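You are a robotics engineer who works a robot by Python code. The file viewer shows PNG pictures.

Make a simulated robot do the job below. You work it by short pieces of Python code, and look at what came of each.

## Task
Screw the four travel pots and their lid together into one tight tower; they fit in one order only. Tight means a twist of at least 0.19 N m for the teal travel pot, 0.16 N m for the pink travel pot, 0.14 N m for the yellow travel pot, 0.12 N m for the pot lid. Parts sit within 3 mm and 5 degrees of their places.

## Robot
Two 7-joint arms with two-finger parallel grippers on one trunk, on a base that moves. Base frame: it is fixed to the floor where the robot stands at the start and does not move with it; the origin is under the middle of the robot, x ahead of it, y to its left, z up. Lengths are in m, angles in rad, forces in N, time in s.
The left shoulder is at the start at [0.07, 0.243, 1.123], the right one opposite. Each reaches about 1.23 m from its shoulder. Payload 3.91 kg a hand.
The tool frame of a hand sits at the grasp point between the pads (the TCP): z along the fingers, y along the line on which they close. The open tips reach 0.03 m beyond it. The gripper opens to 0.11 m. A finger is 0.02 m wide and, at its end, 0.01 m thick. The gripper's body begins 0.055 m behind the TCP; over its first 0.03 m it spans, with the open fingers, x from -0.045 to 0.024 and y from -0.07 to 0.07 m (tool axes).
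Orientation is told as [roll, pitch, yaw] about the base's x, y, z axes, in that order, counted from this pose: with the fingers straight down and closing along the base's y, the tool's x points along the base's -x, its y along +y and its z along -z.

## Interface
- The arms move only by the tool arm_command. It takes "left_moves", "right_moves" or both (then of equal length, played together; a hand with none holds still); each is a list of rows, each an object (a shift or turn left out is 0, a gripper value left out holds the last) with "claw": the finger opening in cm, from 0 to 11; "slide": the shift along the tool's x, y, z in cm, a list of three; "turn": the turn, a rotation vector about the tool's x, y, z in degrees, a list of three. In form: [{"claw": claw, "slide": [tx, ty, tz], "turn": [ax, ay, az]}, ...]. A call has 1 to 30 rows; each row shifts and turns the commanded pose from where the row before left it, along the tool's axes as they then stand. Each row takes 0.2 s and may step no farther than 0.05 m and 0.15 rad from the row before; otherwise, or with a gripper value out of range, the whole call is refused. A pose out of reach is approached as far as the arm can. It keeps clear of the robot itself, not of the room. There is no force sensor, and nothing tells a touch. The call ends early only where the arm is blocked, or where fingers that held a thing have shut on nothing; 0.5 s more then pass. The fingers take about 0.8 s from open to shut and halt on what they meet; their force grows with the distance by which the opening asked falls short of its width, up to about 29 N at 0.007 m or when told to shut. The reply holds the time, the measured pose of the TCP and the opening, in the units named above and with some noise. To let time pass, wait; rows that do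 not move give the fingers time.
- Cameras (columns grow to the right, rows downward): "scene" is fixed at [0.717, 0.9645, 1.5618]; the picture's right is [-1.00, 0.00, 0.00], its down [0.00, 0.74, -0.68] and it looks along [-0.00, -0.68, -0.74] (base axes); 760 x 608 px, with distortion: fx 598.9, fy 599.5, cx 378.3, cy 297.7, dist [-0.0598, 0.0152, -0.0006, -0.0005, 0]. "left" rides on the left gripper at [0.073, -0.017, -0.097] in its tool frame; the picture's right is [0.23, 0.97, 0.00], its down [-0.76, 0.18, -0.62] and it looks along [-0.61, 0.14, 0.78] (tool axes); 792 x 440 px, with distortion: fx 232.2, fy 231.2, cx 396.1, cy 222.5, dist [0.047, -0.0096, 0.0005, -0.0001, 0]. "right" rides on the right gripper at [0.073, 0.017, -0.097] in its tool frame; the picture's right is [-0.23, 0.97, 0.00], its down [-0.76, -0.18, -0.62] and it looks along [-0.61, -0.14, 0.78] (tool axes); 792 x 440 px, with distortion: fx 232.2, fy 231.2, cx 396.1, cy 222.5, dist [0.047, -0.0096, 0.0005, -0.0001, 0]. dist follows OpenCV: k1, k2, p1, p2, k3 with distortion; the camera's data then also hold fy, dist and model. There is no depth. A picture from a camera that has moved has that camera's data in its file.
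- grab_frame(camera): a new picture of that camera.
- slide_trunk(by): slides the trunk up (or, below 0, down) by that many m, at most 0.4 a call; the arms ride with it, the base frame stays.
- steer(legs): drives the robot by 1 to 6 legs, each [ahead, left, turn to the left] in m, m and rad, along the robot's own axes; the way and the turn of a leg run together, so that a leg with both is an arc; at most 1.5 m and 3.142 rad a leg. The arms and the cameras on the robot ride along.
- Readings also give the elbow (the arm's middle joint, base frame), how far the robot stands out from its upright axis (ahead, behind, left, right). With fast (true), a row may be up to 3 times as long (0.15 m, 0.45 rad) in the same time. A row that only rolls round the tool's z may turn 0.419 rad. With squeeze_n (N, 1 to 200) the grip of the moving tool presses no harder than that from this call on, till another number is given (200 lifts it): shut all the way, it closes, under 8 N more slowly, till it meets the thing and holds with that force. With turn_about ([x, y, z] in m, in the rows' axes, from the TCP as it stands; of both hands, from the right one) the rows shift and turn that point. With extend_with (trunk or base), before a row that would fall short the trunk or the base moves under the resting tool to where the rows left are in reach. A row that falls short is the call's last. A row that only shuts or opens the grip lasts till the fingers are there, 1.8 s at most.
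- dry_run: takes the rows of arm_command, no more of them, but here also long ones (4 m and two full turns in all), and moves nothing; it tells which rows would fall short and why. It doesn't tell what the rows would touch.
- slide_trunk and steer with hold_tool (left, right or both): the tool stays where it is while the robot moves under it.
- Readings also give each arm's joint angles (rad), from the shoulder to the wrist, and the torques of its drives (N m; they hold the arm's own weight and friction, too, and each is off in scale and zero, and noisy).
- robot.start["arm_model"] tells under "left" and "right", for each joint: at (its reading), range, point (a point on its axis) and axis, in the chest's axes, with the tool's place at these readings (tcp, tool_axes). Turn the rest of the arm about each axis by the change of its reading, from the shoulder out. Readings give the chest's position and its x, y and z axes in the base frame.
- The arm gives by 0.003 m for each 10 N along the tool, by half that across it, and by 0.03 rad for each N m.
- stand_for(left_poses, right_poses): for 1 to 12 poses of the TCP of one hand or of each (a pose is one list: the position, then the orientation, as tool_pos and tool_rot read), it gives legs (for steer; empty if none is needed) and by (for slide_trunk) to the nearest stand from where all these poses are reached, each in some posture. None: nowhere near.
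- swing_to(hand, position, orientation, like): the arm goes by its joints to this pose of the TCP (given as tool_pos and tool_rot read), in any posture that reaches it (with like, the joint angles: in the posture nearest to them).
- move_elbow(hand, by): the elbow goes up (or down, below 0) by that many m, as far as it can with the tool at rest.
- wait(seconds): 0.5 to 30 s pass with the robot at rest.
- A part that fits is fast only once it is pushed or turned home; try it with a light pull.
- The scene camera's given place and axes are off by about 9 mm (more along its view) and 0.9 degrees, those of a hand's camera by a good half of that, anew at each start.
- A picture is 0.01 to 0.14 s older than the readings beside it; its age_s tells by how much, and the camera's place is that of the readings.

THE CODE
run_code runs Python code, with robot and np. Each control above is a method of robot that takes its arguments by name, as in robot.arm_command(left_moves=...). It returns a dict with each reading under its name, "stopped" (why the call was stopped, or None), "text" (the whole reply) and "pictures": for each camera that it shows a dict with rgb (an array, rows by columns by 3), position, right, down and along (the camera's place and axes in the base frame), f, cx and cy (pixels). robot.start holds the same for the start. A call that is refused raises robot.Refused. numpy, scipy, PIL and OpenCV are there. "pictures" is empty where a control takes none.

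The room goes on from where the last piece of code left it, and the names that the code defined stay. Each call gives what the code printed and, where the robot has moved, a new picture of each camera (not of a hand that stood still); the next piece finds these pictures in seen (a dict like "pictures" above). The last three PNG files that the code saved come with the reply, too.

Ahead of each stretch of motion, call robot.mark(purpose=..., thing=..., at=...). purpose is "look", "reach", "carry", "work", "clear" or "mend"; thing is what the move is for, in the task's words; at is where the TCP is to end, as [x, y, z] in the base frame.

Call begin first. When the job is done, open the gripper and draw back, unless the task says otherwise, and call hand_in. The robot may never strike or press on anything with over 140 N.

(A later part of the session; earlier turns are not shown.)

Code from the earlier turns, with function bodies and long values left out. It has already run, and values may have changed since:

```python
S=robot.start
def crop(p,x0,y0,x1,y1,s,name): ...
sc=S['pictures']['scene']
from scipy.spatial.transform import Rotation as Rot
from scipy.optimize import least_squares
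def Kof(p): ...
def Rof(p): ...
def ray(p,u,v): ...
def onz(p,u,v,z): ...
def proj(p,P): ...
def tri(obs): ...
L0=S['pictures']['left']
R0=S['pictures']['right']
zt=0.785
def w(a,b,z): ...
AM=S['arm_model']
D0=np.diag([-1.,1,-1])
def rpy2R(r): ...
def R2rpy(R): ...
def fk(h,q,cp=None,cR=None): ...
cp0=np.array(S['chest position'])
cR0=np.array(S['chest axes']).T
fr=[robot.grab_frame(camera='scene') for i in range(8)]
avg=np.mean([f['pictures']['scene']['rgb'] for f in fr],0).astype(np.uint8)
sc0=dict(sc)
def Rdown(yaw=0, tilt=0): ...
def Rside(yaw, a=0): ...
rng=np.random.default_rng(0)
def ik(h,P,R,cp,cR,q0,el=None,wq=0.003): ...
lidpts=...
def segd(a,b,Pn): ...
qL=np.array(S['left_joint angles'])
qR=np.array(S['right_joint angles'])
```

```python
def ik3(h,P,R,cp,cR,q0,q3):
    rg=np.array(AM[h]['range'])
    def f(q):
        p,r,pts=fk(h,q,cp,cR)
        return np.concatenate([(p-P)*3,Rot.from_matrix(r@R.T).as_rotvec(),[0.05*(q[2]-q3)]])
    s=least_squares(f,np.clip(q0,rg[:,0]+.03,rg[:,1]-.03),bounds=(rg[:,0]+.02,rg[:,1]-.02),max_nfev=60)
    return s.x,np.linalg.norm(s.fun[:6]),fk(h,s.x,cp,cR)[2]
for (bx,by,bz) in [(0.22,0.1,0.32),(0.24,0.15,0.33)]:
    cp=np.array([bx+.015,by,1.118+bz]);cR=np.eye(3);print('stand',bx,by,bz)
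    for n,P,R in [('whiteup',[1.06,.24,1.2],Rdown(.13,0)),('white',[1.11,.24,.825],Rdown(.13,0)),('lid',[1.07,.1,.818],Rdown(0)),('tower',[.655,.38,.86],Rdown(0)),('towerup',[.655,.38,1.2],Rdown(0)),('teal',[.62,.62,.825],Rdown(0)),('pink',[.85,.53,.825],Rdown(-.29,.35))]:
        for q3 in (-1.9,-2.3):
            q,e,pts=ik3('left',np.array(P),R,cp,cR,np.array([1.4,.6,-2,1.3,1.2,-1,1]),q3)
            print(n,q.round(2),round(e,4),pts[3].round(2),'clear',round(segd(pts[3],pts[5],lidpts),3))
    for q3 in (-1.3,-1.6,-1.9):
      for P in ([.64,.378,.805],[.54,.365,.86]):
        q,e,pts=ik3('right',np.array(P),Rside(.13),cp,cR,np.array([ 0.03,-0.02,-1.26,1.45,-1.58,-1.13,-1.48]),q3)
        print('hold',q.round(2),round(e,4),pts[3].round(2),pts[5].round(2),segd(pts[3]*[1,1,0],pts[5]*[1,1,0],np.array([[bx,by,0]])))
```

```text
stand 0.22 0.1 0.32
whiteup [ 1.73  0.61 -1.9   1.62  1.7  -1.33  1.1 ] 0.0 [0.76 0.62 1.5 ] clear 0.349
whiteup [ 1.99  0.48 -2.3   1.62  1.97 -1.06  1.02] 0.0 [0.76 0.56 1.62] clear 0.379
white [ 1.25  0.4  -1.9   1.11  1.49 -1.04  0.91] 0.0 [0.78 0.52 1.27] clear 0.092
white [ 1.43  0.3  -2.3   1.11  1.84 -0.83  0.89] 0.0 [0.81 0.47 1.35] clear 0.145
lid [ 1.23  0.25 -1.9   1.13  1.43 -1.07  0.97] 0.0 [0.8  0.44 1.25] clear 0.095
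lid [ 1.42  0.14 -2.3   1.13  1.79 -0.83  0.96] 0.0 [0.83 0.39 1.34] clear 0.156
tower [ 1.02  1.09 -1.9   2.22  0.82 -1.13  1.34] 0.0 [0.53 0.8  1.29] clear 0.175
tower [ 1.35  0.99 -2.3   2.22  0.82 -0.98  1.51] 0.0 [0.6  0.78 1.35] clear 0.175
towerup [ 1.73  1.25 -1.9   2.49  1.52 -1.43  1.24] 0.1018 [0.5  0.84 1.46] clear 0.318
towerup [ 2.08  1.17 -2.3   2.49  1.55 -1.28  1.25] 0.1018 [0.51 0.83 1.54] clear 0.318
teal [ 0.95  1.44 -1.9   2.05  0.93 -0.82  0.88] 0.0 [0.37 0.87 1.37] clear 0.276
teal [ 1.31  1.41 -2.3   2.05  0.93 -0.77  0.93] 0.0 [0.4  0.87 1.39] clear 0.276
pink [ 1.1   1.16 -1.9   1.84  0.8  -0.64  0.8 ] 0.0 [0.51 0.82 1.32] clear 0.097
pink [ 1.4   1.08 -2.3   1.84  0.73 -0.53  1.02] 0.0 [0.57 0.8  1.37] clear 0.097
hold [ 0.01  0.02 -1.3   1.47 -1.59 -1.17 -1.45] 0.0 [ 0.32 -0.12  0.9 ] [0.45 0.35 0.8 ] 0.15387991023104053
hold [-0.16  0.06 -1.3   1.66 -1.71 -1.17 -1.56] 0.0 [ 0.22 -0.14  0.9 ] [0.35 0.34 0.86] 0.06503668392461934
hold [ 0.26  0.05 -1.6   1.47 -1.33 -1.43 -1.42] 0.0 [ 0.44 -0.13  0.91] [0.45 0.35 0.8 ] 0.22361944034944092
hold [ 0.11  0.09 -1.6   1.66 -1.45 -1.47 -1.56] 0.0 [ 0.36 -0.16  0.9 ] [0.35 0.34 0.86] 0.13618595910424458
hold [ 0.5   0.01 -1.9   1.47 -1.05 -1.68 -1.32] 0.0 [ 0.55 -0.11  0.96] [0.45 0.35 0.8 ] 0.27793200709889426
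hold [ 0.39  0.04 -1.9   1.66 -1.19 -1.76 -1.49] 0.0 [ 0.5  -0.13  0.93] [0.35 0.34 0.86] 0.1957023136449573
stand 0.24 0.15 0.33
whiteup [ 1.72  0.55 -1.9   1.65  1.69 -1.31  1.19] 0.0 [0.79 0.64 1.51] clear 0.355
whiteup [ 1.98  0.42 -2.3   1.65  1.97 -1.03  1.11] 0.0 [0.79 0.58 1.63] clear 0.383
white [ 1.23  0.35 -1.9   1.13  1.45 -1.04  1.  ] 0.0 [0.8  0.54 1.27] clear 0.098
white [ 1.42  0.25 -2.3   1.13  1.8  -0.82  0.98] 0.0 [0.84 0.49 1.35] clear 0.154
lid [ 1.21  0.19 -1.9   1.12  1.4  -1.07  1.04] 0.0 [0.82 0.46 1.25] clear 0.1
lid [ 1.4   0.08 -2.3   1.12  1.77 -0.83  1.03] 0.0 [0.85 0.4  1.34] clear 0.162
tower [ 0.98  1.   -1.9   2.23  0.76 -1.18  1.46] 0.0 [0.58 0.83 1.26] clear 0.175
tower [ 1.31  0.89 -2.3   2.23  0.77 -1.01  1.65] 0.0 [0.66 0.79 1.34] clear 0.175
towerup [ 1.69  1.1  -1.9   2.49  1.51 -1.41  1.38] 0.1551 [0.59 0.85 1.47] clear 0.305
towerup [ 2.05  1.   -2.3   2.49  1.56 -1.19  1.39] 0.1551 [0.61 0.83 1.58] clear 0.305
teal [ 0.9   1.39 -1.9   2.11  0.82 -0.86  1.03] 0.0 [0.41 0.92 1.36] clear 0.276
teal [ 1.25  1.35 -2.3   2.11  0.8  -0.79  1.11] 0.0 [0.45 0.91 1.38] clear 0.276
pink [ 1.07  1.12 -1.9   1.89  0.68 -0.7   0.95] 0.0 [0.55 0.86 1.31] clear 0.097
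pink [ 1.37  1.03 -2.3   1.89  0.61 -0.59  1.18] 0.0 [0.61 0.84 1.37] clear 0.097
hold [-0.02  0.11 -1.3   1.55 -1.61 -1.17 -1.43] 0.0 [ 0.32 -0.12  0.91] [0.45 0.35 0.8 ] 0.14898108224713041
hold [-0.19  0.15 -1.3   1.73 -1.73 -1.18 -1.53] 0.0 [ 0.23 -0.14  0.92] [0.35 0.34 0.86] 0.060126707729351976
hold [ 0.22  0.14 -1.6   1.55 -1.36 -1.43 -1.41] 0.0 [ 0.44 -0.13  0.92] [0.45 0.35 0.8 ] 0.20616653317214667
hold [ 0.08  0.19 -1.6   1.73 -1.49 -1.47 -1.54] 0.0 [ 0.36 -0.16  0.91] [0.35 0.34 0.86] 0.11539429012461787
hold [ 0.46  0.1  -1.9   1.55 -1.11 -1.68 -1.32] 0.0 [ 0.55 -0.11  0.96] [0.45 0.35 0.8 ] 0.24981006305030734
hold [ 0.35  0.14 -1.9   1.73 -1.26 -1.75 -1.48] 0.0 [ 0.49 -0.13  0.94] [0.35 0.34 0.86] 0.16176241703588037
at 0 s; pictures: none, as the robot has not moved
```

```python
LOG=[];PICS={'s0':sc0,'l0':L0,'r0':R0}
def show(r,full=False):
    global last
    last=r;LOG.append({k:v for k,v in r.items() if k!='pictures'})
    print(r['text'] if full else {k:r[k] for k in r if k not in('pictures','text','chest axes','stands out')})
def snap(cam,name=None,n=4):
    fs=[robot.grab_frame(camera=cam)['pictures'][cam] for i in range(n)]
    p=dict(fs[-1]);p['rgb']=np.mean([f['rgb'] for f in fs],0).round().astype(np.uint8)
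    for k in('position','right','down','along'): p[k]=np.mean([f[k] for f in fs],0)
    p['sd']=np.std([f['position'] for f in fs],0)
    if name: PICS[name]=p
    return p
robot.mark(purpose='reach',thing='white travel pot',at=[1.11,0.24,0.825])
show(robot.slide_trunk(by=0.33),True)
l1=snap('left','l1');r1=snap('right','r1');print(l1['position'],l1['sd'],r1['position'],r1['sd'])
```

```text
time_s: 4.5
left_tool_pos: [0.5021, 0.4937, 1.4091]
left_tool_rot: [-0.001, 0.002, 0.001]
left_grip_width: 0.1101
left_joint angles: [0.154, 1.613, 0.168, 2.264, 1.805, -1.785, 0.717]
left_joint torques: [15.64, 36.71, 15.37, -3.54, 0.16, -0.46, -0.14]
left_elbow: [0.1026, 0.7832, 1.4868]
right_tool_pos: [0.7392, -0.0261, 1.3938]
right_tool_rot: [-0.001, 0.002, 0.001]
right_grip_width: 0.1103
right_joint angles: [1.463, 0.494, -1.175, 1.803, -1.592, 1.927, -1.857]
right_joint torques: [51.96, -0.48, 13.62, 1.84, -0.05, -0.09, 0.12]
right_elbow: [0.5641, -0.4684, 1.4165]
trunk travel left (down, up): [-0.898, 0.042]
robot x, y, heading: [-0.002, -0.0014, 0.005]
stands out: [0.796, 0.27, 0.873, 0.553]
chest position: [0.012, 0.0042, 1.4541]
chest axes: [[1.0, 0.0, -0.008], [0.0, 1.0, -0.0032], [0.008, 0.0032, 1.0]]
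[0.4297 0.4789 1.508 ] [0. 0. 0.] [ 0.6664 -0.007   1.4912] [0. 0. 0.]
at 4 s; pictures: scene, right, left
```

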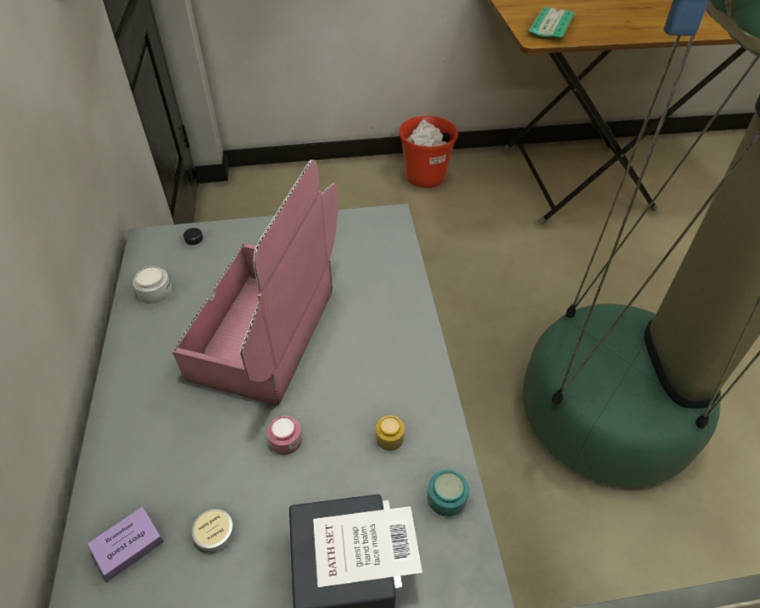

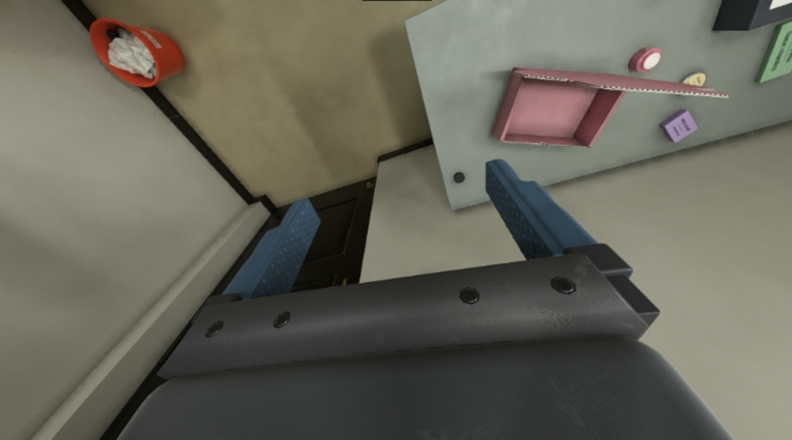

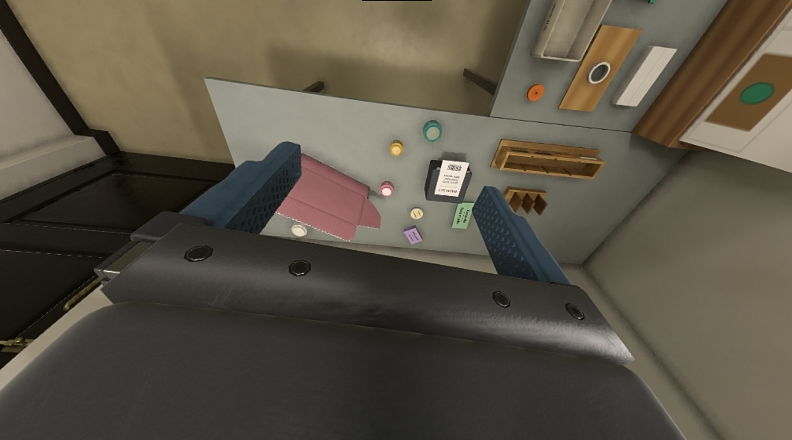

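```python
crop(l1,260,100,500,260,5,'a.png');crop(r1,430,0,792,220,4,'b.png');crop(l1,500,0,792,280,4,'c.png')
print('cab',tri([(L0,775,193),(l1,633,132)]))
print('flap tip',tri([(sc,241,351),(l1,381,228),(r1,728,96)]))
print('white',tri([(sc,149,276),(l1,299,232)]))
print('pink',tri([(sc,283,427.5),(l1,386.5,191),(r1,652,60)]))
print('corner back',tri([(sc,129,229),(r1,453,210)]))
for p,uv in[(l1,(205,79)),(L0,(60,109)),(r1,(405,21)),(R0,(411,6))]: print(onz(p,*uv,0.785))
for uv in[(690,152),(633,132),(735,0),(680,140),(792,5),(792,170)]:
    o,d=ray(l1,*uv);print([o+d*(y-o[1])/d[1] for y in(1.1,1.4)])
```

```text
cab (array([0.4987, 1.1972, 0.7994]), [0.0025355246972417434, 0.00253552469724165])
flap tip (array([0.8762, 0.5367, 1.0003]), [0.0027591625964562333, 0.018976171129409188, 0.01741965139843406])
white (array([1.107 , 0.2407, 0.8192]), [0.01051752870350609, 0.010517528703506258])
pink (array([0.8437, 0.539 , 0.8267]), [0.00596645450247594, 0.010976203912241987, 0.00605290675793257])
corner back (array([1.1978, 0.0808, 0.7968]), [0.004249584250064824, 0.0042495842500646286])
[0.6352 0.018  0.785 ]
[0.6352 0.0101 0.785 ]
[0.6482 0.0152 0.785 ]
[0.6457 0.0137 0.785 ]
[array([0.4835, 1.1   , 1.0353]), array([0.5094, 1.4   , 0.807 ])]
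[array([0.4871, 1.1   , 0.8956]), array([0.5148, 1.4   , 0.5998])]
[array([0.2403, 1.1   , 0.8765]), array([0.1488, 1.4   , 0.5714])]
[array([0.4708, 1.1   , 1.0011]), array([0.4906, 1.4   , 0.7562])]
[array([0.2511, 1.1   , 0.9772]), array([0.1649, 1.4   , 0.7208])]
[array([0.4573, 1.1   , 1.1685]), array([0.4707, 1.4   , 1.0045])]
at 4 s; pictures: a.png, b.png, c.png
```

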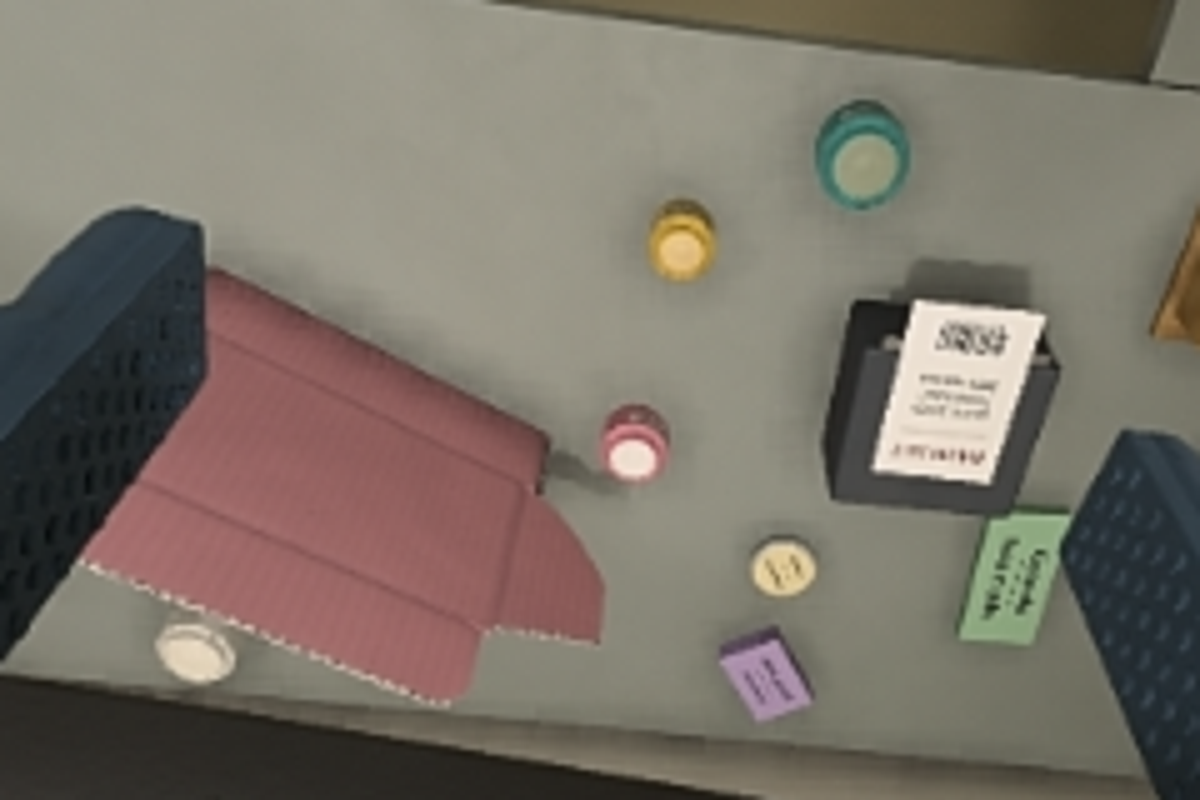

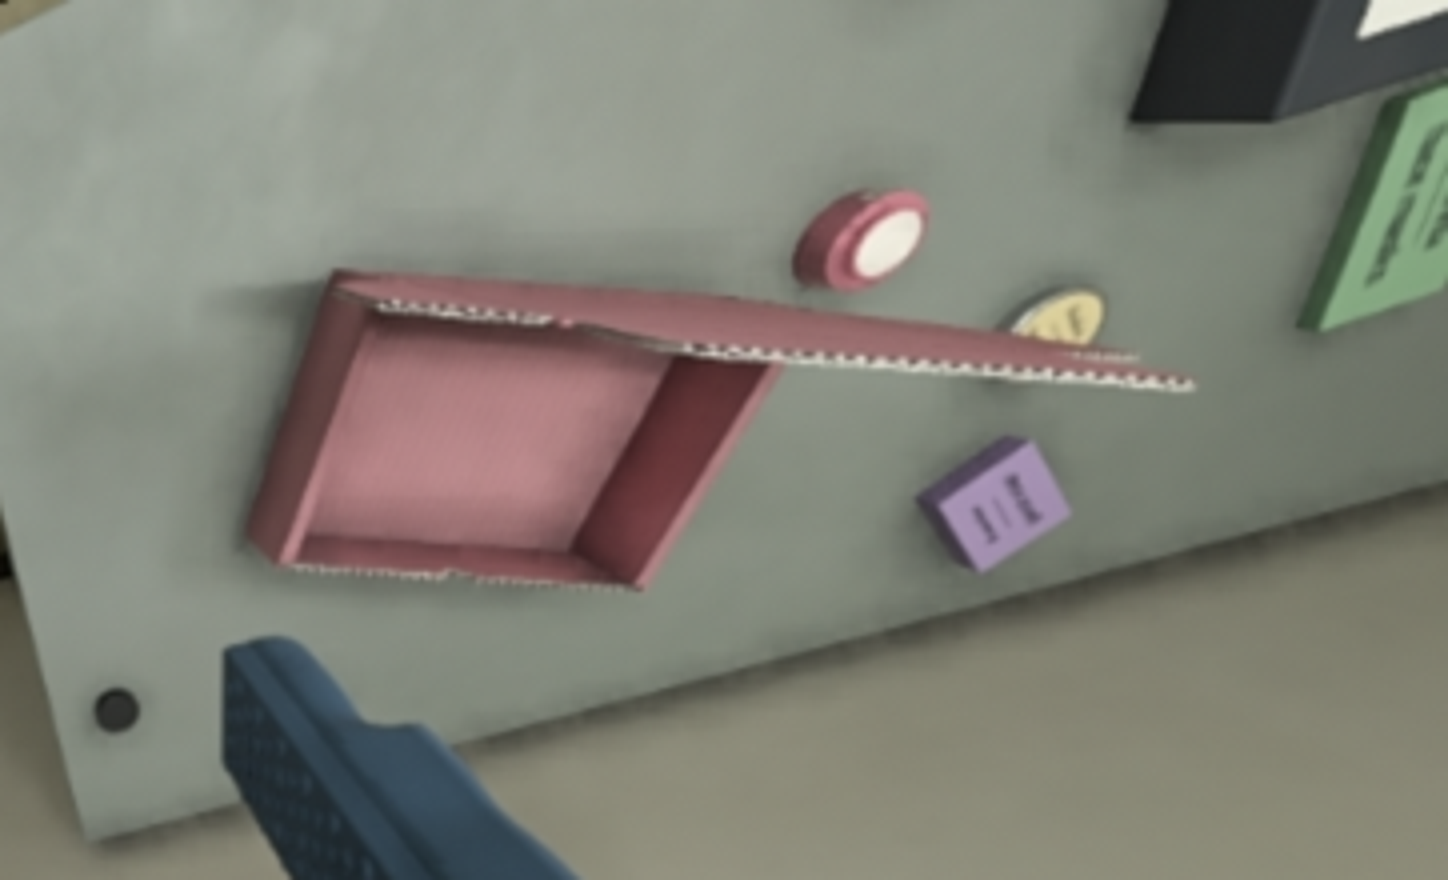

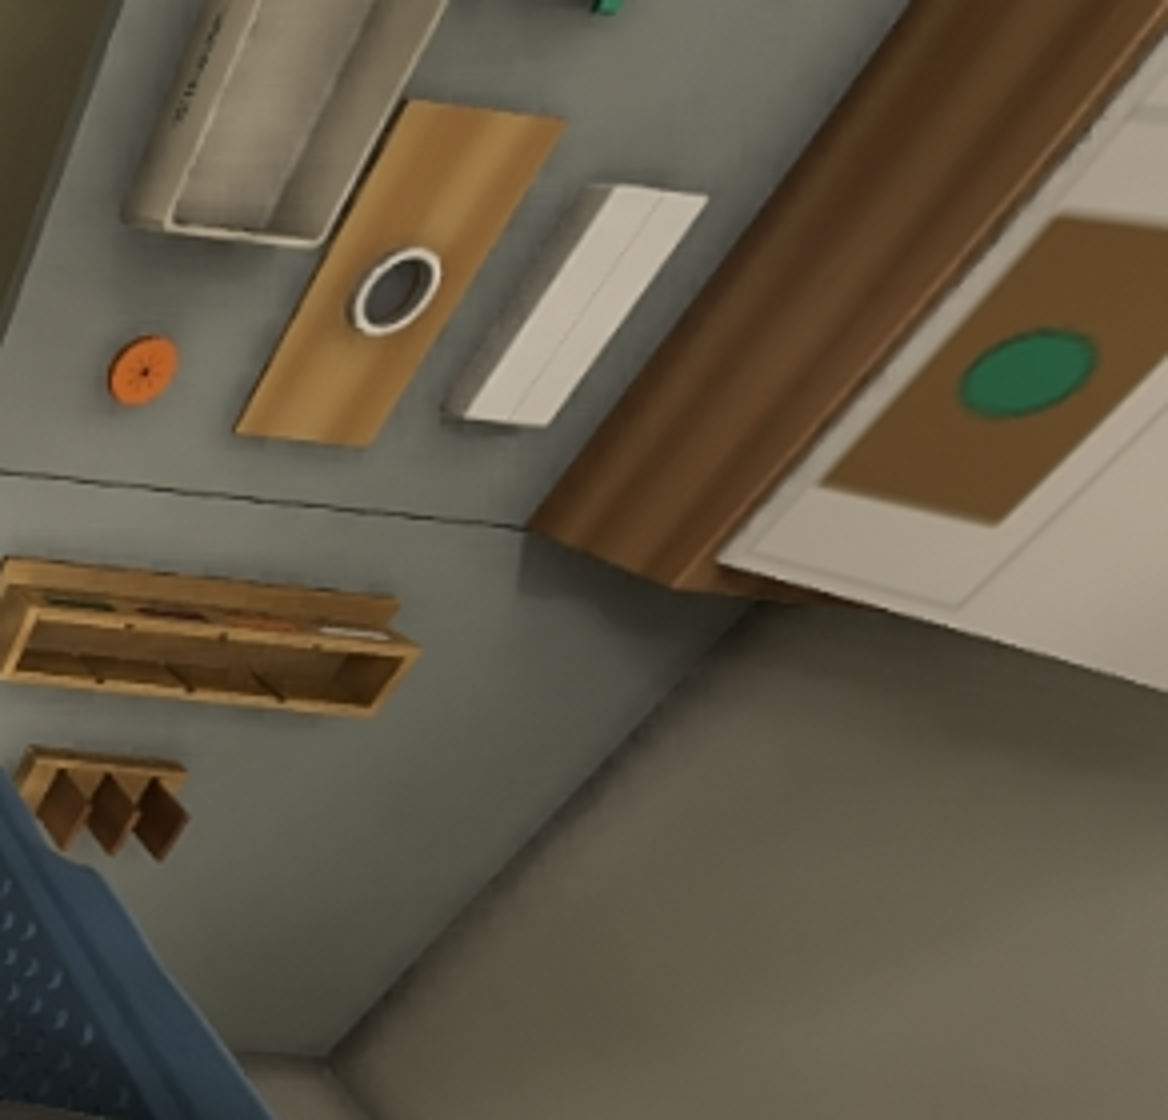

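```python
show(robot.steer(legs=[[0.205,0.11,0.0]]),True)
l2=snap('left','l2');r2=snap('right','r2')
def chest():
    return np.array(last['chest position']),np.array(last['chest axes']).T
def pose(h): return np.array(last[h+'_tool_pos']),rpy2R(last[h+'_tool_rot'])
def chest_fit(h):  # chest pose that makes the model agree with the tool reading
    P,R=pose(h);p,r,_=fk(h,last[h+'_joint angles']);cp,cR=chest()
    return P-cR@p,cR
def swingpath(h,q1,n=8):
    q0=np.array(last[h+'_joint angles']);cp,cR=chest_fit(h)
    for s in np.linspace(0,1,n+1):
        p,r,pts=fk(h,q0+s*(q1-q0),cp,cR);print(round(s,2),p.round(3),'z-axis',r[:,2].round(2),'elbow',pts[3].round(2),'wrist',pts[5].round(2),'clear',round(min(segd(pts[3],pts[5],lidpts),segd(pts[5],p+0.04*r[:,2],lidpts)),3))
cp,cR=chest_fit('left')
q,e,pts=ik3('left',np.array([1.055,.235,1.0]),Rdown(.13,.1),cp,cR,np.array([1.4,.6,-2,1.3,1.2,-1,1]),-2.3);print(q,e)
swingpath('left',q)
cp,cR=chest_fit('right')
qh,e,pts=ik3('right',np.array([.56,.35,.85]),Rside(.13),cp,cR,np.array([ 0.03,-0.02,-1.26,1.45,-1.58,-1.13,-1.48]),-1.85);print(qh,e)
swingpath('right',qh)
```

```text
time_s: 7.7
left_tool_pos: [0.7063, 0.6029, 1.4088]
left_tool_rot: [-0.001, 0.002, 0.003]
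left_grip_width: 0.1101
left_joint angles: [0.157, 1.611, 0.168, 2.265, 1.806, -1.789, 0.721]
left_joint torques: [15.02, 37.09, 15.55, -2.87, 0.26, -0.6, -0.1]
left_elbow: [0.3064, 0.8888, 1.4865]
right_tool_pos: [0.9439, 0.0829, 1.3945]
right_tool_rot: [-0.002, 0.002, 0.002]
right_grip_width: 0.1103
right_joint angles: [1.464, 0.496, -1.173, 1.805, -1.59, 1.927, -1.855]
right_joint torques: [51.94, 0.14, 13.63, 2.9, 0.13, -0.13, 0.09]
right_elbow: [0.7625, -0.3614, 1.4178]
trunk travel left (down, up): [-0.9, 0.04]
robot x, y, heading: [0.2057, 0.1078, -0.0]
stands out: [0.797, 0.27, 0.874, 0.553]
chest position: [0.2161, 0.1127, 1.4553]
chest axes: [[1.0, 0.0015, -0.0086], [-0.0015, 1.0, -0.0036], [0.0086, 0.0036, 1.0]]
[ 1.705   0.4141 -2.3     1.5267  1.6419 -0.8701  1.2043] 6.647266671381423e-14
0.0 [0.706 0.603 1.409] z-axis [ 0.01  0.   -1.  ] elbow [0.32 0.9  1.48] wrist [0.7 0.6 1.6] clear 0.339
0.12 [0.754 0.594 1.33 ] z-axis [-0.   -0.22 -0.98] elbow [0.34 0.89 1.4 ] wrist [0.76 0.64 1.52] clear 0.249
0.25 [0.809 0.546 1.252] z-axis [-0.03 -0.39 -0.92] elbow [0.39 0.87 1.33] wrist [0.81 0.62 1.43] clear 0.142
0.38 [0.86  0.466 1.183] z-axis [-0.07 -0.49 -0.87] elbow [0.46 0.84 1.29] wrist [0.87 0.56 1.35] clear 0.048
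0.5 [0.901 0.37  1.125] z-axis [-0.12 -0.51 -0.85] elbow [0.55 0.8  1.27] wrist [0.92 0.47 1.29] clear 0.066
0.62 [0.929 0.279 1.075] z-axis [-0.15 -0.47 -0.87] elbow [0.63 0.74 1.29] wrist [0.96 0.37 1.24] clear 0.117
0.75 [0.953 0.217 1.03 ] z-axis [-0.14 -0.36 -0.92] elbow [0.7  0.68 1.33] wrist [0.98 0.28 1.21] clear 0.153
0.88 [0.99  0.2   0.998] z-axis [-0.06 -0.19 -0.98] elbow [0.76 0.62 1.4 ] wrist [1.   0.24 1.18] clear 0.179
1.0 [1.055 0.235 1.   ] z-axis [ 0.1   0.01 -1.  ] elbow [0.79 0.55 1.49] wrist [1.04 0.23 1.19] clear 0.224
[ 0.3913  0.1101 -1.85    1.6616 -1.2089 -1.6941 -1.451 ] 1.3819084395337112e-10
0.0 [0.944 0.083 1.394] z-axis [ 0.  0. -1.] elbow [ 0.78 -0.36  1.41] wrist [0.94 0.08 1.58] clear 0.336
0.12 [0.931 0.195 1.279] z-axis [-0.1   0.37 -0.92] elbow [ 0.78 -0.33  1.34] wrist [0.95 0.12 1.45] clear 0.195
0.25 [0.898 0.295 1.191] z-axis [-0.16  0.69 -0.71] elbow [ 0.77 -0.31  1.27] wrist [0.93 0.16 1.32] clear 0.093
0.38 [0.86  0.372 1.125] z-axis [-0.11  0.91 -0.41] elbow [ 0.74 -0.28  1.2 ] wrist [0.88 0.2  1.2 ] clear 0.014
0.5 [0.823 0.422 1.071] z-axis [ 0.06  0.99 -0.12] elbow [ 0.71 -0.26  1.13] wrist [0.81 0.23 1.09] clear 0.01
0.62 [0.784 0.441 1.017] z-axis [0.33 0.94 0.09] elbow [ 0.67 -0.23  1.07] wrist [0.72 0.26 1.  ] clear 0.066
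0.75 [0.734 0.432 0.959] z-axis [0.63 0.76 0.16] elbow [ 0.61 -0.2   1.02] wrist [0.61 0.29 0.93] clear 0.097
0.88 [0.662 0.399 0.899] z-axis [0.87 0.48 0.12] elbow [ 0.55 -0.18  0.98] wrist [0.5  0.31 0.88] clear 0.145
1.0 [0.56 0.35 0.85] z-axis [0.99 0.13 0.  ] elbow [ 0.48 -0.15  0.94] wrist [0.37 0.33 0.85] clear 0.221
at 8 s; pictures: scene, right, left
```

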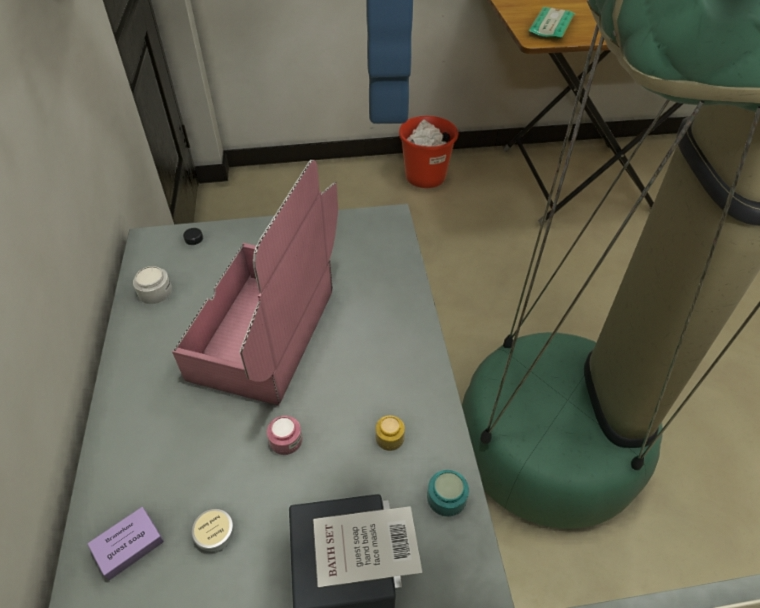

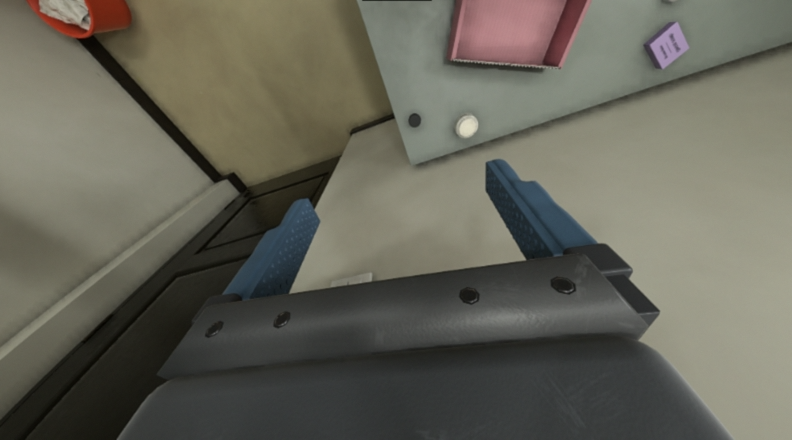

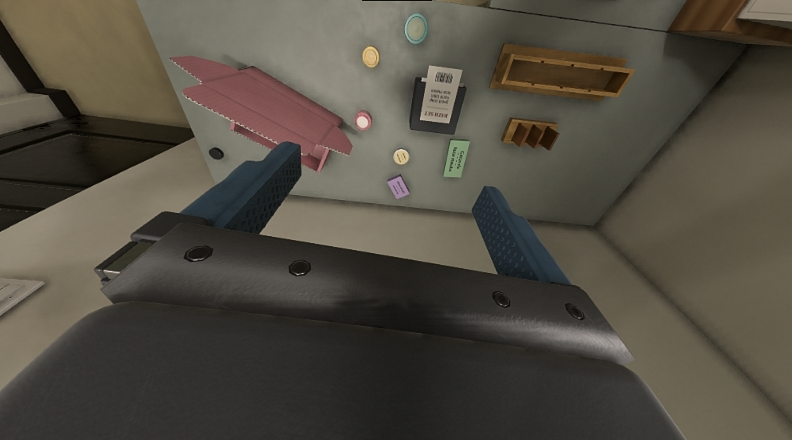

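```python
from scipy.spatial.transform import Slerp
from scipy.ndimage import gaussian_filter1d
def dense(wps,v=0.045,wmax=0.135,smooth=0.8):
    Ps=np.array([w[0] for w in wps],float);Rs=Rot.from_matrix(np.array([w[1] for w in wps]))
    c=[0]
    for i in range(len(wps)-1):
        c.append(c[-1]+max(np.linalg.norm(Ps[i+1]-Ps[i])/v,(Rs[i].inv()*Rs[i+1]).magnitude()/wmax,1e-4))
    c=np.array(c);s=np.linspace(0,c[-1],601)
    P=np.array([np.interp(s,c,Ps[:,k]) for k in range(3)]).T;Q=Slerp(c,Rs)(np.clip(s,0,c[-1])).as_quat()
    for i in range(1,len(Q)):
        if Q[i]@Q[i-1]<0:Q[i]*=-1
    if len(wps)>2 and smooth>0:
        X=np.hstack([P,Q]);Xp=np.vstack([2*X[0]-X[:0:-1],X,2*X[-1]-X[-2::-1]])
        X=gaussian_filter1d(Xp,min(smooth/c[-1]*600,100),axis=0)[600:1201];P=X[:,:3];Q=X[:,3:]
    return c[-1],P,Q
def profile(n,ramp=2):
    wv=np.array([min(1,(i+1)/(ramp+1),(n-i)/(ramp+1)) for i in range(n)]);return np.concatenate([[0],np.cumsum(wv)/wv.sum()])
def nrows(c,ramp=2):
    n=1
    while sum(min(1,(i+1)/(ramp+1),(n-i)/(ramp+1)) for i in range(n))<c:n+=1
    return n
def plan(wps,n=None,claw=None,ramp=2,**k):
    c,P,Q=dense(wps,**k);n=n or nrows(c,ramp);u=profile(n,ramp)*600;ix=np.arange(601)
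    Pp=np.array([np.interp(u,ix,P[:,j]) for j in range(3)]).T;Rr=Rot.from_quat(np.array([np.interp(u,ix,Q[:,j]) for j in range(4)]).T).as_matrix()
    rows=[]
    for i in range(n):
        r={'slide':(Rr[i].T@(Pp[i+1]-Pp[i])*100).round(4).tolist(),'turn':np.degrees(Rot.from_matrix(Rr[i].T@Rr[i+1]).as_rotvec()).round(4).tolist()}
        if claw is not None and i==0:r['claw']=claw
        rows.append(r)
    return rows,Pp,Rr
def sim(h,Pp,Rr,every=3):
    q=np.array(last[h+'_joint angles']);cp,cR=chest_fit(h)
    for i,(P,R) in enumerate(zip(Pp,Rr)):
        q,e,pts=ik(h,P,R,cp,cR,q,wq=0.01)
        if i%every==0 or i==len(Pp)-1: print(i,P.round(3),q.round(2),round(e,3),'el',pts[3].round(2),'clr',round(min(segd(pts[3],pts[5],lidpts),segd(pts[5],P+0.03*R[:,2],lidpts)),3))
    return q
print('switch',tri([(r2,350,280),(l2,10,298)]))
Pr,Rr0=pose('right');Pl,Rl0=pose('left')
Rw=Rside(0.45)
rv=Rot.from_matrix(Rw@Rr0.T).as_rotvec();Rm=Rot.from_rotvec(rv/2).as_matrix()@Rr0
if Rm[1,2]<0:
    rv=rv-2*np.pi*rv/np.linalg.norm(rv);Rm=Rot.from_rotvec(rv/2).as_matrix()@Rr0
print(Rm[:,2])
rowsR,PpR,RrR=plan([(Pr,Rr0),([0.70,0.05,1.17],Rm),([0.56,0.20,0.87],Rw)],smooth=2)
rowsL,PpL,RrL=plan([(Pl,Rl0),([1.0,0.33,1.22],Rdown(.1,.08))],n=len(rowsR))
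print(len(rowsR));sim('right',PpR,RrR);sim('left',PpL,RrL,6)
print(robot.dry_run(left_moves=rowsL,right_moves=rowsR)['text'])
```

```text
switch (array([ 1.2131, -0.0669,  1.2129]), [0.006598971734319661, 0.00659897173431963])
[ 0.2507  0.7835 -0.5686]
23
0 [0.944 0.083 1.395] [ 1.46  0.49 -1.17  1.8  -1.58  1.93 -1.86] 0.0 el [ 0.78 -0.36  1.41] clr 0.343
3 [0.897 0.077 1.352] [ 1.34  0.58 -1.11  1.95 -1.56  1.77 -1.62] 0.0 el [ 0.75 -0.4   1.36] clr 0.293
6 [0.828 0.067 1.288] [ 1.12  0.72 -1.02  2.17 -1.62  1.48 -1.32] 0.0 el [ 0.68 -0.46  1.28] clr 0.232
9 [0.759 0.06  1.223] [ 0.84  0.86 -0.96  2.37 -1.82  1.15 -1.05] 0.0 el [ 0.58 -0.52  1.21] clr 0.197
12 [0.699 0.067 1.152] [ 0.47  0.91 -0.9   2.48 -2.21  0.83 -0.74] 0.0 el [ 0.47 -0.54  1.14] clr 0.16
15 [0.654 0.101 1.07 ] [-0.01  0.73 -0.76  2.45 -2.68  0.61 -0.53] 0.0 el [ 0.31 -0.47  1.03] clr 0.128
18 [0.613 0.143 0.984] [-0.42  0.41 -0.62  2.29 -2.84  0.31 -0.59] 0.0 el [ 0.11 -0.32  0.97] clr 0.144
21 [0.573 0.186 0.899] [-0.61  0.15 -0.58  2.06 -2.83 -0.09 -0.61] 0.0 el [ 0.   -0.19  0.99] clr 0.18
23 [0.56 0.2  0.87] [-0.64  0.08 -0.58  1.97 -2.81 -0.22 -0.6 ] 0.0 el [-0.01 -0.16  1.  ] clr 0.194
0 [0.706 0.603 1.409] [ 0.15  1.62  0.17  2.26  1.82 -1.78  0.72] 0.0 el [0.32 0.89 1.49] clr 0.347
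6 [0.776 0.538 1.364] [-0.32  1.98  0.36  2.22  1.88 -1.33  0.78] 0.0 el [0.39 0.85 1.65] clr 0.259
12 [0.86 0.46 1.31] [-0.64  2.24  0.5   2.11  1.89 -1.09  0.89] 0.0 el [0.52 0.77 1.71] clr 0.18
18 [0.944 0.382 1.256] [-0.86  2.45  0.6   1.95  1.91 -0.96  0.99] 0.0 el [0.63 0.68 1.71] clr 0.164
23 [1.   0.33 1.22] [-1.01  2.55  0.7   1.81  1.88 -0.95  1.04] 0.0 el [0.69 0.64 1.67] clr 0.195
right hand would fall short: row 22 (row 22: the arm would meet the robot's body; short by 0.009 m and 0.035 rad; another posture of the arm reaches the last pose; with extend_with the robot looks for a place from which the rows are in reach)
at 8 s; pictures: scene
```

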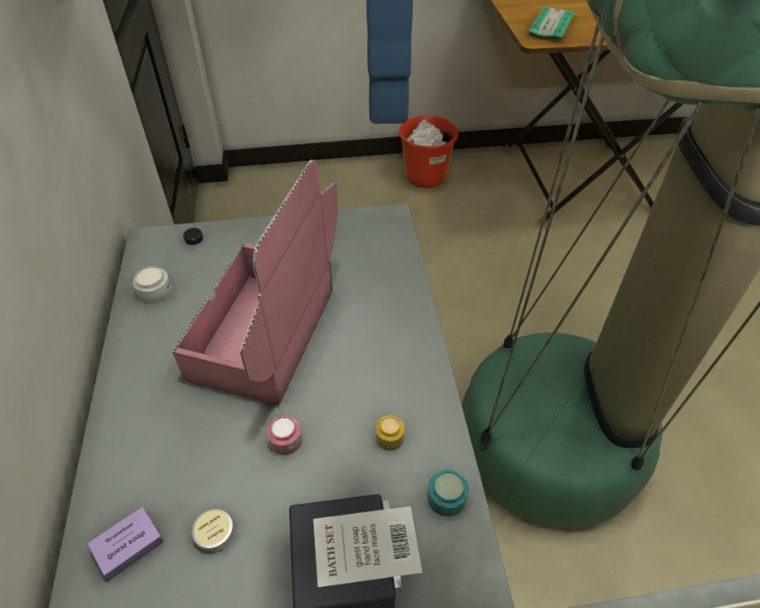

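```python
def swingpath(h,q1,n=8,q0=None):
    q0=np.array(last[h+'_joint angles']) if q0 is None else q0;cp,cR=chest_fit(h)
    A=fk(h,q0,cp,cR)[0];B=fk(h,q1,cp,cR)[0]
    for s in np.linspace(0,1,n+1):
        p,r,pts=fk(h,q0+s*(q1-q0),cp,cR);print(round(s,2),p.round(3),'z',r[:,2].round(2),'el',pts[3].round(2),'wr',pts[5].round(2),'clr',round(min(segd(pts[3],pts[5],lidpts),segd(pts[5],p+0.04*r[:,2],lidpts)),3),'dev',round(segd(A,B,p[None]),2))
Rm2=Rot.from_rotvec(rv*0.3).as_matrix()@Rr0
rowsR,PpR,RrR=plan([(Pr,Rr0),([0.64,0.0,1.08],Rm2)])
qm=sim('right',PpR,RrR)
print(robot.dry_run(right_moves=rowsR)['text'])
cp,cR=chest_fit('right')
qh,e,pts=ik3('right',np.array([.58,.33,.88]),Rside(.2),cp,cR,np.array([ 0.03,-0.02,-1.26,1.45,-1.58,-1.13,-1.48]),-1.85);print(qh,e)
swingpath('right',qh,q0=qm)
cp,cR=chest_fit('left')
q,e,pts=ik3('left',np.array([1.05,.25,1.2]),Rdown(.13,.1),cp,cR,np.array([1.4,.6,-2,1.3,1.2,-1,1]),-2.3);print(q,e)
swingpath('left',q)
```

```text
0 [0.944 0.083 1.394] [ 1.46  0.49 -1.17  1.8  -1.58  1.93 -1.86] 0.0 el [ 0.78 -0.36  1.41] clr 0.343
3 [0.883 0.066 1.332] [ 1.34  0.6  -1.14  1.99 -1.59  1.8  -1.67] 0.0 el [ 0.74 -0.41  1.35] clr 0.281
6 [0.792 0.041 1.237] [ 1.12  0.76 -1.12  2.23 -1.67  1.57 -1.46] 0.0 el [ 0.67 -0.48  1.28] clr 0.223
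9 [0.701 0.017 1.143] [ 0.86  0.94 -1.13  2.42 -1.86  1.29 -1.31] 0.0 el [ 0.56 -0.55  1.23] clr 0.192
12 [0.64 0.   1.08] [ 0.65  1.05 -1.16  2.49 -2.05  1.06 -1.24] 0.0 el [ 0.48 -0.58  1.22] clr 0.214
every row is in reach
[ 0.4459  0.1751 -1.85    1.7719 -1.1842 -1.6339 -1.4834] 1.3856905377627508e-09
0.0 [0.64 0.   1.08] z [ 0.04  0.56 -0.83] el [ 0.48 -0.58  1.22] wr [ 0.63 -0.11  1.24] clr 0.208 dev 0.0
0.12 [0.632 0.088 1.068] z [-0.04  0.81 -0.58] el [ 0.5  -0.55  1.18] wr [ 0.64 -0.07  1.18] clr 0.16 dev 0.04
0.25 [0.63  0.162 1.065] z [-0.02  0.96 -0.29] el [ 0.51 -0.51  1.13] wr [ 0.63 -0.02  1.12] clr 0.153 dev 0.07
0.38 [0.635 0.22  1.06 ] z [ 0.1   0.99 -0.03] el [ 0.52 -0.46  1.09] wr [0.62 0.03 1.07] clr 0.151 dev 0.1
0.5 [0.644 0.264 1.043] z [0.3  0.94 0.15] el [ 0.53 -0.41  1.05] wr [0.59 0.08 1.01] clr 0.151 dev 0.11
0.62 [0.649 0.295 1.012] z [0.53 0.82 0.22] el [ 0.53 -0.36  1.02] wr [0.55 0.14 0.97] clr 0.145 dev 0.11
0.75 [0.642 0.316 0.97 ] z [0.74 0.65 0.19] el [ 0.53 -0.3   1.  ] wr [0.5  0.19 0.93] clr 0.148 dev 0.09
0.88 [0.62  0.327 0.923] z [0.89 0.44 0.1 ] el [ 0.52 -0.25  0.97] wr [0.45 0.24 0.9 ] clr 0.164 dev 0.05
1.0 [0.58 0.33 0.88] z [0.98 0.2  0.  ] el [ 0.51 -0.19  0.96] wr [0.39 0.29 0.88] clr 0.197 dev 0.0
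[ 1.993   0.4831 -2.3     1.6647  1.8405 -1.0039  1.1242] 4.39662388766254e-13
0.0 [0.706 0.603 1.409] z [ 0.01  0.   -1.  ] el [0.32 0.9  1.48] wr [0.7 0.6 1.6] clr 0.339 dev 0.0
0.12 [0.747 0.588 1.349] z [ 0.   -0.21 -0.98] el [0.34 0.89 1.41] wr [0.75 0.63 1.53] clr 0.264 dev 0.04
0.25 [0.798 0.537 1.295] z [-0.02 -0.38 -0.92] el [0.4  0.88 1.35] wr [0.8  0.61 1.47] clr 0.18 dev 0.06
0.38 [0.849 0.458 1.255] z [-0.06 -0.49 -0.87] el [0.47 0.85 1.32] wr [0.86 0.55 1.42] clr 0.121 dev 0.06
0.5 [0.891 0.366 1.227] z [-0.12 -0.51 -0.85] el [0.56 0.81 1.32] wr [0.91 0.46 1.39] clr 0.11 dev 0.06
0.62 [0.923 0.28  1.206] z [-0.15 -0.47 -0.87] el [0.64 0.76 1.36] wr [0.95 0.37 1.37] clr 0.131 dev 0.08
0.75 [0.952 0.223 1.187] z [-0.13 -0.36 -0.92] el [0.7  0.7  1.43] wr [0.98 0.29 1.36] clr 0.162 dev 0.09
0.88 [0.991 0.211 1.178] z [-0.05 -0.2  -0.98] el [0.74 0.64 1.52] wr [1.   0.25 1.36] clr 0.2 dev 0.07
1.0 [1.05 0.25 1.2 ] z [ 0.1   0.01 -1.  ] el [0.74 0.58 1.63] wr [1.03 0.25 1.39] clr 0.252 dev 0.0
at 8 s; pictures: scene
```

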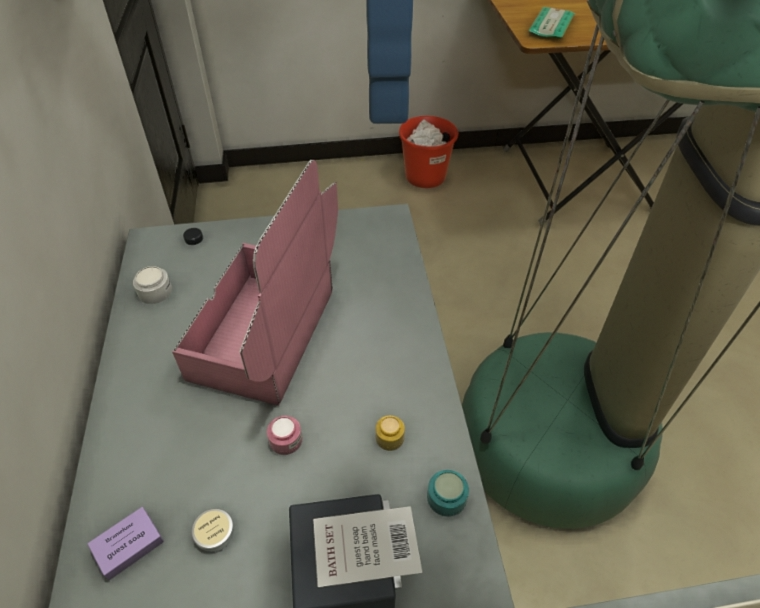

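```python
print('lid top',tri([(sc,257,246),(l1,347.5,240.3)]))
rowsR,PpR,RrR=plan([(Pr,Rr0),([0.65,0.0,1.07],Rm2)])
robot.mark(purpose='reach',thing='white travel pot (holding place)',at=[0.56,0.21,0.86])
show(robot.arm_command(right_moves=rowsR))
r3=snap('right','r3');s3=snap('scene','s3');POSES={'s3':dict(last)}
cp,cR=chest_fit('right')
qh,e,pts=ik3('right',np.array([.56,.21,.86]),Rside(.45),cp,cR,np.array([ 0.03,-0.02,-1.26,1.45,-1.58,-1.13,-1.48]),-1.9);print(qh,e)
swingpath('right',qh)
print(R2rpy(Rside(.45)),rpy2R(R2rpy(Rside(.45)))-Rside(.45))
print(rpy2R(last['right_tool_rot'])-Rm2)
```

```text
lid top (array([0.8529, 0.4475, 1.0808]), [0.007788583897065923, 0.007788583897066007])
{'stopped': None, 'time_s': 11.2, 'left_tool_pos': [0.7058, 0.6033, 1.4089], 'left_tool_rot': [-0.001, 0.002, 0.003], 'left_grip_width': 0.1101, 'left_joint angles': [0.147, 1.616, 0.164, 2.257, 1.803, -1.778, 0.71], 'left_joint torques': [15.97, 36.54, 14.56, -3.01, -0.02, -0.59, 0.01], 'left_elbow': [0.3055, 0.8888, 1.4942], 'right_tool_pos': [0.6486, -0.0036, 1.0702], 'right_tool_rot': [0.527, 0.29, -0.531], 'right_grip_width': 0.1103, 'right_joint angles': [0.784, 1.065, -1.318, 2.449, -2.047, 0.976, -1.225], 'right_joint torques': [25.51, 13.37, 9.91, 14.37, 0.18, -0.6, -0.02], 'right_elbow': [0.4881, -0.5914, 1.2539], "right joints allow a turn about the tool's z of": [4.887, -1.92], 'trunk travel left (down, up)': [-0.9, 0.04], 'robot x, y, heading': [0.2056, 0.1077, -0.0], 'chest position': [0.2118, 0.1087, 1.4551]}
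[ 0.4641  0.4619 -1.9     1.9273 -1.3058 -1.3678 -1.3564] 7.352485834327605e-11
0.0 [ 0.649 -0.004  1.07 ] z [ 0.05  0.56 -0.83] el [ 0.49 -0.59  1.25] wr [ 0.64 -0.11  1.23] clr 0.204 dev 0.0
0.12 [0.63  0.064 1.052] z [-0.03  0.77 -0.63] el [ 0.51 -0.56  1.21] wr [ 0.64 -0.08  1.17] clr 0.17 dev 0.03
0.25 [0.618 0.12  1.042] z [-0.03  0.92 -0.4 ] el [ 0.52 -0.54  1.18] wr [ 0.62 -0.05  1.12] clr 0.162 dev 0.07
0.38 [0.612 0.164 1.031] z [ 0.05  0.98 -0.18] el [ 0.52 -0.51  1.15] wr [ 0.6  -0.02  1.07] clr 0.164 dev 0.09
0.5 [0.612 0.195 1.014] z [ 0.21  0.98 -0.01] el [ 0.52 -0.48  1.11] wr [0.57 0.01 1.01] clr 0.166 dev 0.1
0.62 [0.611 0.213 0.987] z [0.4  0.91 0.09] el [ 0.52 -0.45  1.08] wr [0.54 0.04 0.97] clr 0.165 dev 0.1
0.75 [0.605 0.221 0.949] z [0.6  0.79 0.12] el [ 0.51 -0.41  1.05] wr [0.49 0.07 0.93] clr 0.164 dev 0.08
0.88 [0.589 0.22  0.905] z [0.77 0.63 0.08] el [ 0.51 -0.38  1.02] wr [0.44 0.1  0.89] clr 0.171 dev 0.04
1.0 [0.56 0.21 0.86] z [ 0.9   0.43 -0.  ] el [ 0.49 -0.34  1.  ] wr [0.39 0.13 0.86] clr 0.189 dev 0.0
solution.py:74: UserWarning: Gimbal lock detected. Setting third angle to zero since it is not possible to uniquely determine all angles.
[2.6916 1.5708 0.    ] [[-0.  0. -0.]
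 [ 0.  0.  0.]
 [-0.  0.  0.]]
[[ 0.0009  0.0014 -0.001 ]
 [ 0.0012  0.0004 -0.0015]
 [ 0.0006 -0.0021 -0.0011]]
at 11 s; pictures: scene, right
```

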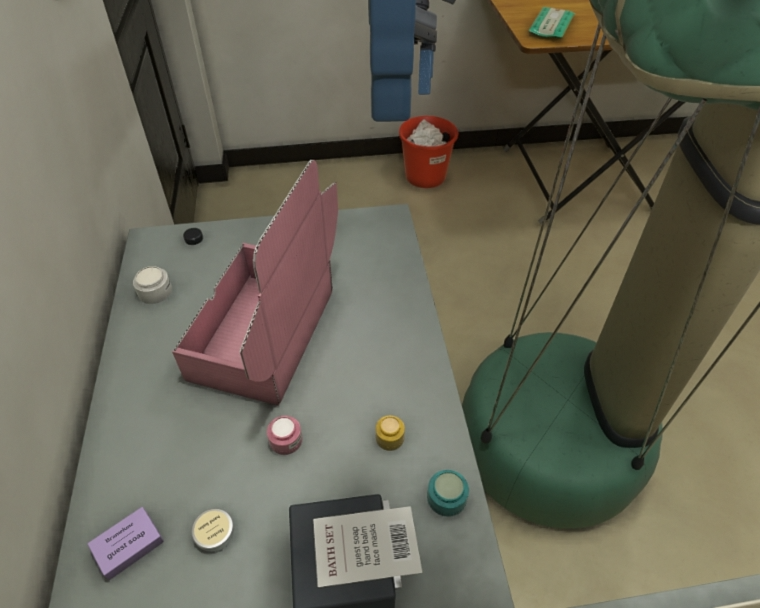

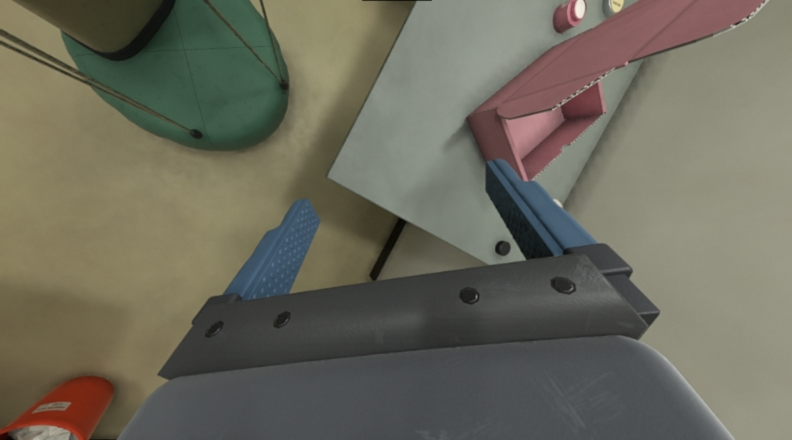

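```python
import warnings;warnings.filterwarnings('ignore')
def swing(h,P,R,q):
    r=robot.swing_to(hand=h,position=[float(x) for x in P],orientation=[float(x) for x in R2rpy(R)],like=[float(x) for x in q]);show(r);return r
swing('right',[.56,.21,.86],Rside(.45),qh)
r4=snap('right','r4');s4=snap('scene','s4');POSES['s4']=dict(last)
if last['stopped'] is None:
    cp,cR=chest_fit('left')
    q,e,pts=ik3('left',np.array([1.05,.25,1.2]),Rdown(.13,.1),cp,cR,np.array([1.4,.6,-2,1.3,1.2,-1,1]),-2.3)
    robot.mark(purpose='reach',thing='white travel pot',at=[1.11,0.24,0.825])
    swing('left',[1.05,.25,1.2],Rdown(.13,.1),q)
    l5=snap('left','l5');s5=snap('scene','s5');POSES['s5']=dict(last)
```

```text
{'stopped': None, 'time_s': 15.5, 'left_tool_pos': [0.7034, 0.6032, 1.4089], 'left_tool_rot': [-0.001, 0.002, 0.003], 'left_grip_width': 0.1101, 'left_joint angles': [0.133, 1.641, 0.169, 2.257, 1.815, -1.758, 0.71], 'left_joint torques': [15.65, 37.49, 14.52, -3.89, 0.11, -0.71, 0.15], 'left_elbow': [0.3067, 0.8893, 1.5063], 'right_tool_pos': [0.5595, 0.2102, 0.8608], 'right_tool_rot': [-0.705, 1.569, 2.882], 'right_grip_width': 0.1103, 'right_joint angles': [0.421, 0.475, -1.847, 1.925, -1.337, -1.326, -1.36], 'right_joint torques': [17.1, 1.54, 4.86, 21.84, -1.17, -0.35, 0.05], 'right_elbow': [0.4694, -0.3514, 0.9954], 'trunk travel left (down, up)': [-0.9, 0.04], 'robot x, y, heading': [0.2056, 0.1077, -0.0], 'chest position': [0.2111, 0.1129, 1.454]}
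{'stopped': None, 'time_s': 23.8, 'left_tool_pos': [1.0501, 0.2503, 1.199], 'left_tool_rot': [-0.001, -0.1, 0.131], 'left_grip_width': 0.1101, 'left_joint angles': [1.953, 0.518, -2.238, 1.665, 1.784, -1.045, 1.138], 'left_joint torques': [48.72, -6.65, 16.66, -5.94, 0.15, -0.66, -0.12], 'left_elbow': [0.7326, 0.5956, 1.6118], 'right_tool_pos': [0.5592, 0.2101, 0.8609], 'right_tool_rot': [-1.065, 1.568, 2.525], 'right_grip_width': 0.1103, 'right_joint angles': [0.417, 0.471, -1.848, 1.925, -1.34, -1.33, -1.367], 'right_joint torques': [16.19, 1.02, 4.13, 21.91, -1.13, -0.15, -0.03], 'right_elbow': [0.4688, -0.3502, 0.9958], 'trunk travel left (down, up)': [-0.9, 0.04], 'robot x, y, heading': [0.2056, 0.1077, -0.0], 'chest position': [0.2154, 0.1088, 1.4529]}
at 24 s; pictures: scene, right, left
```

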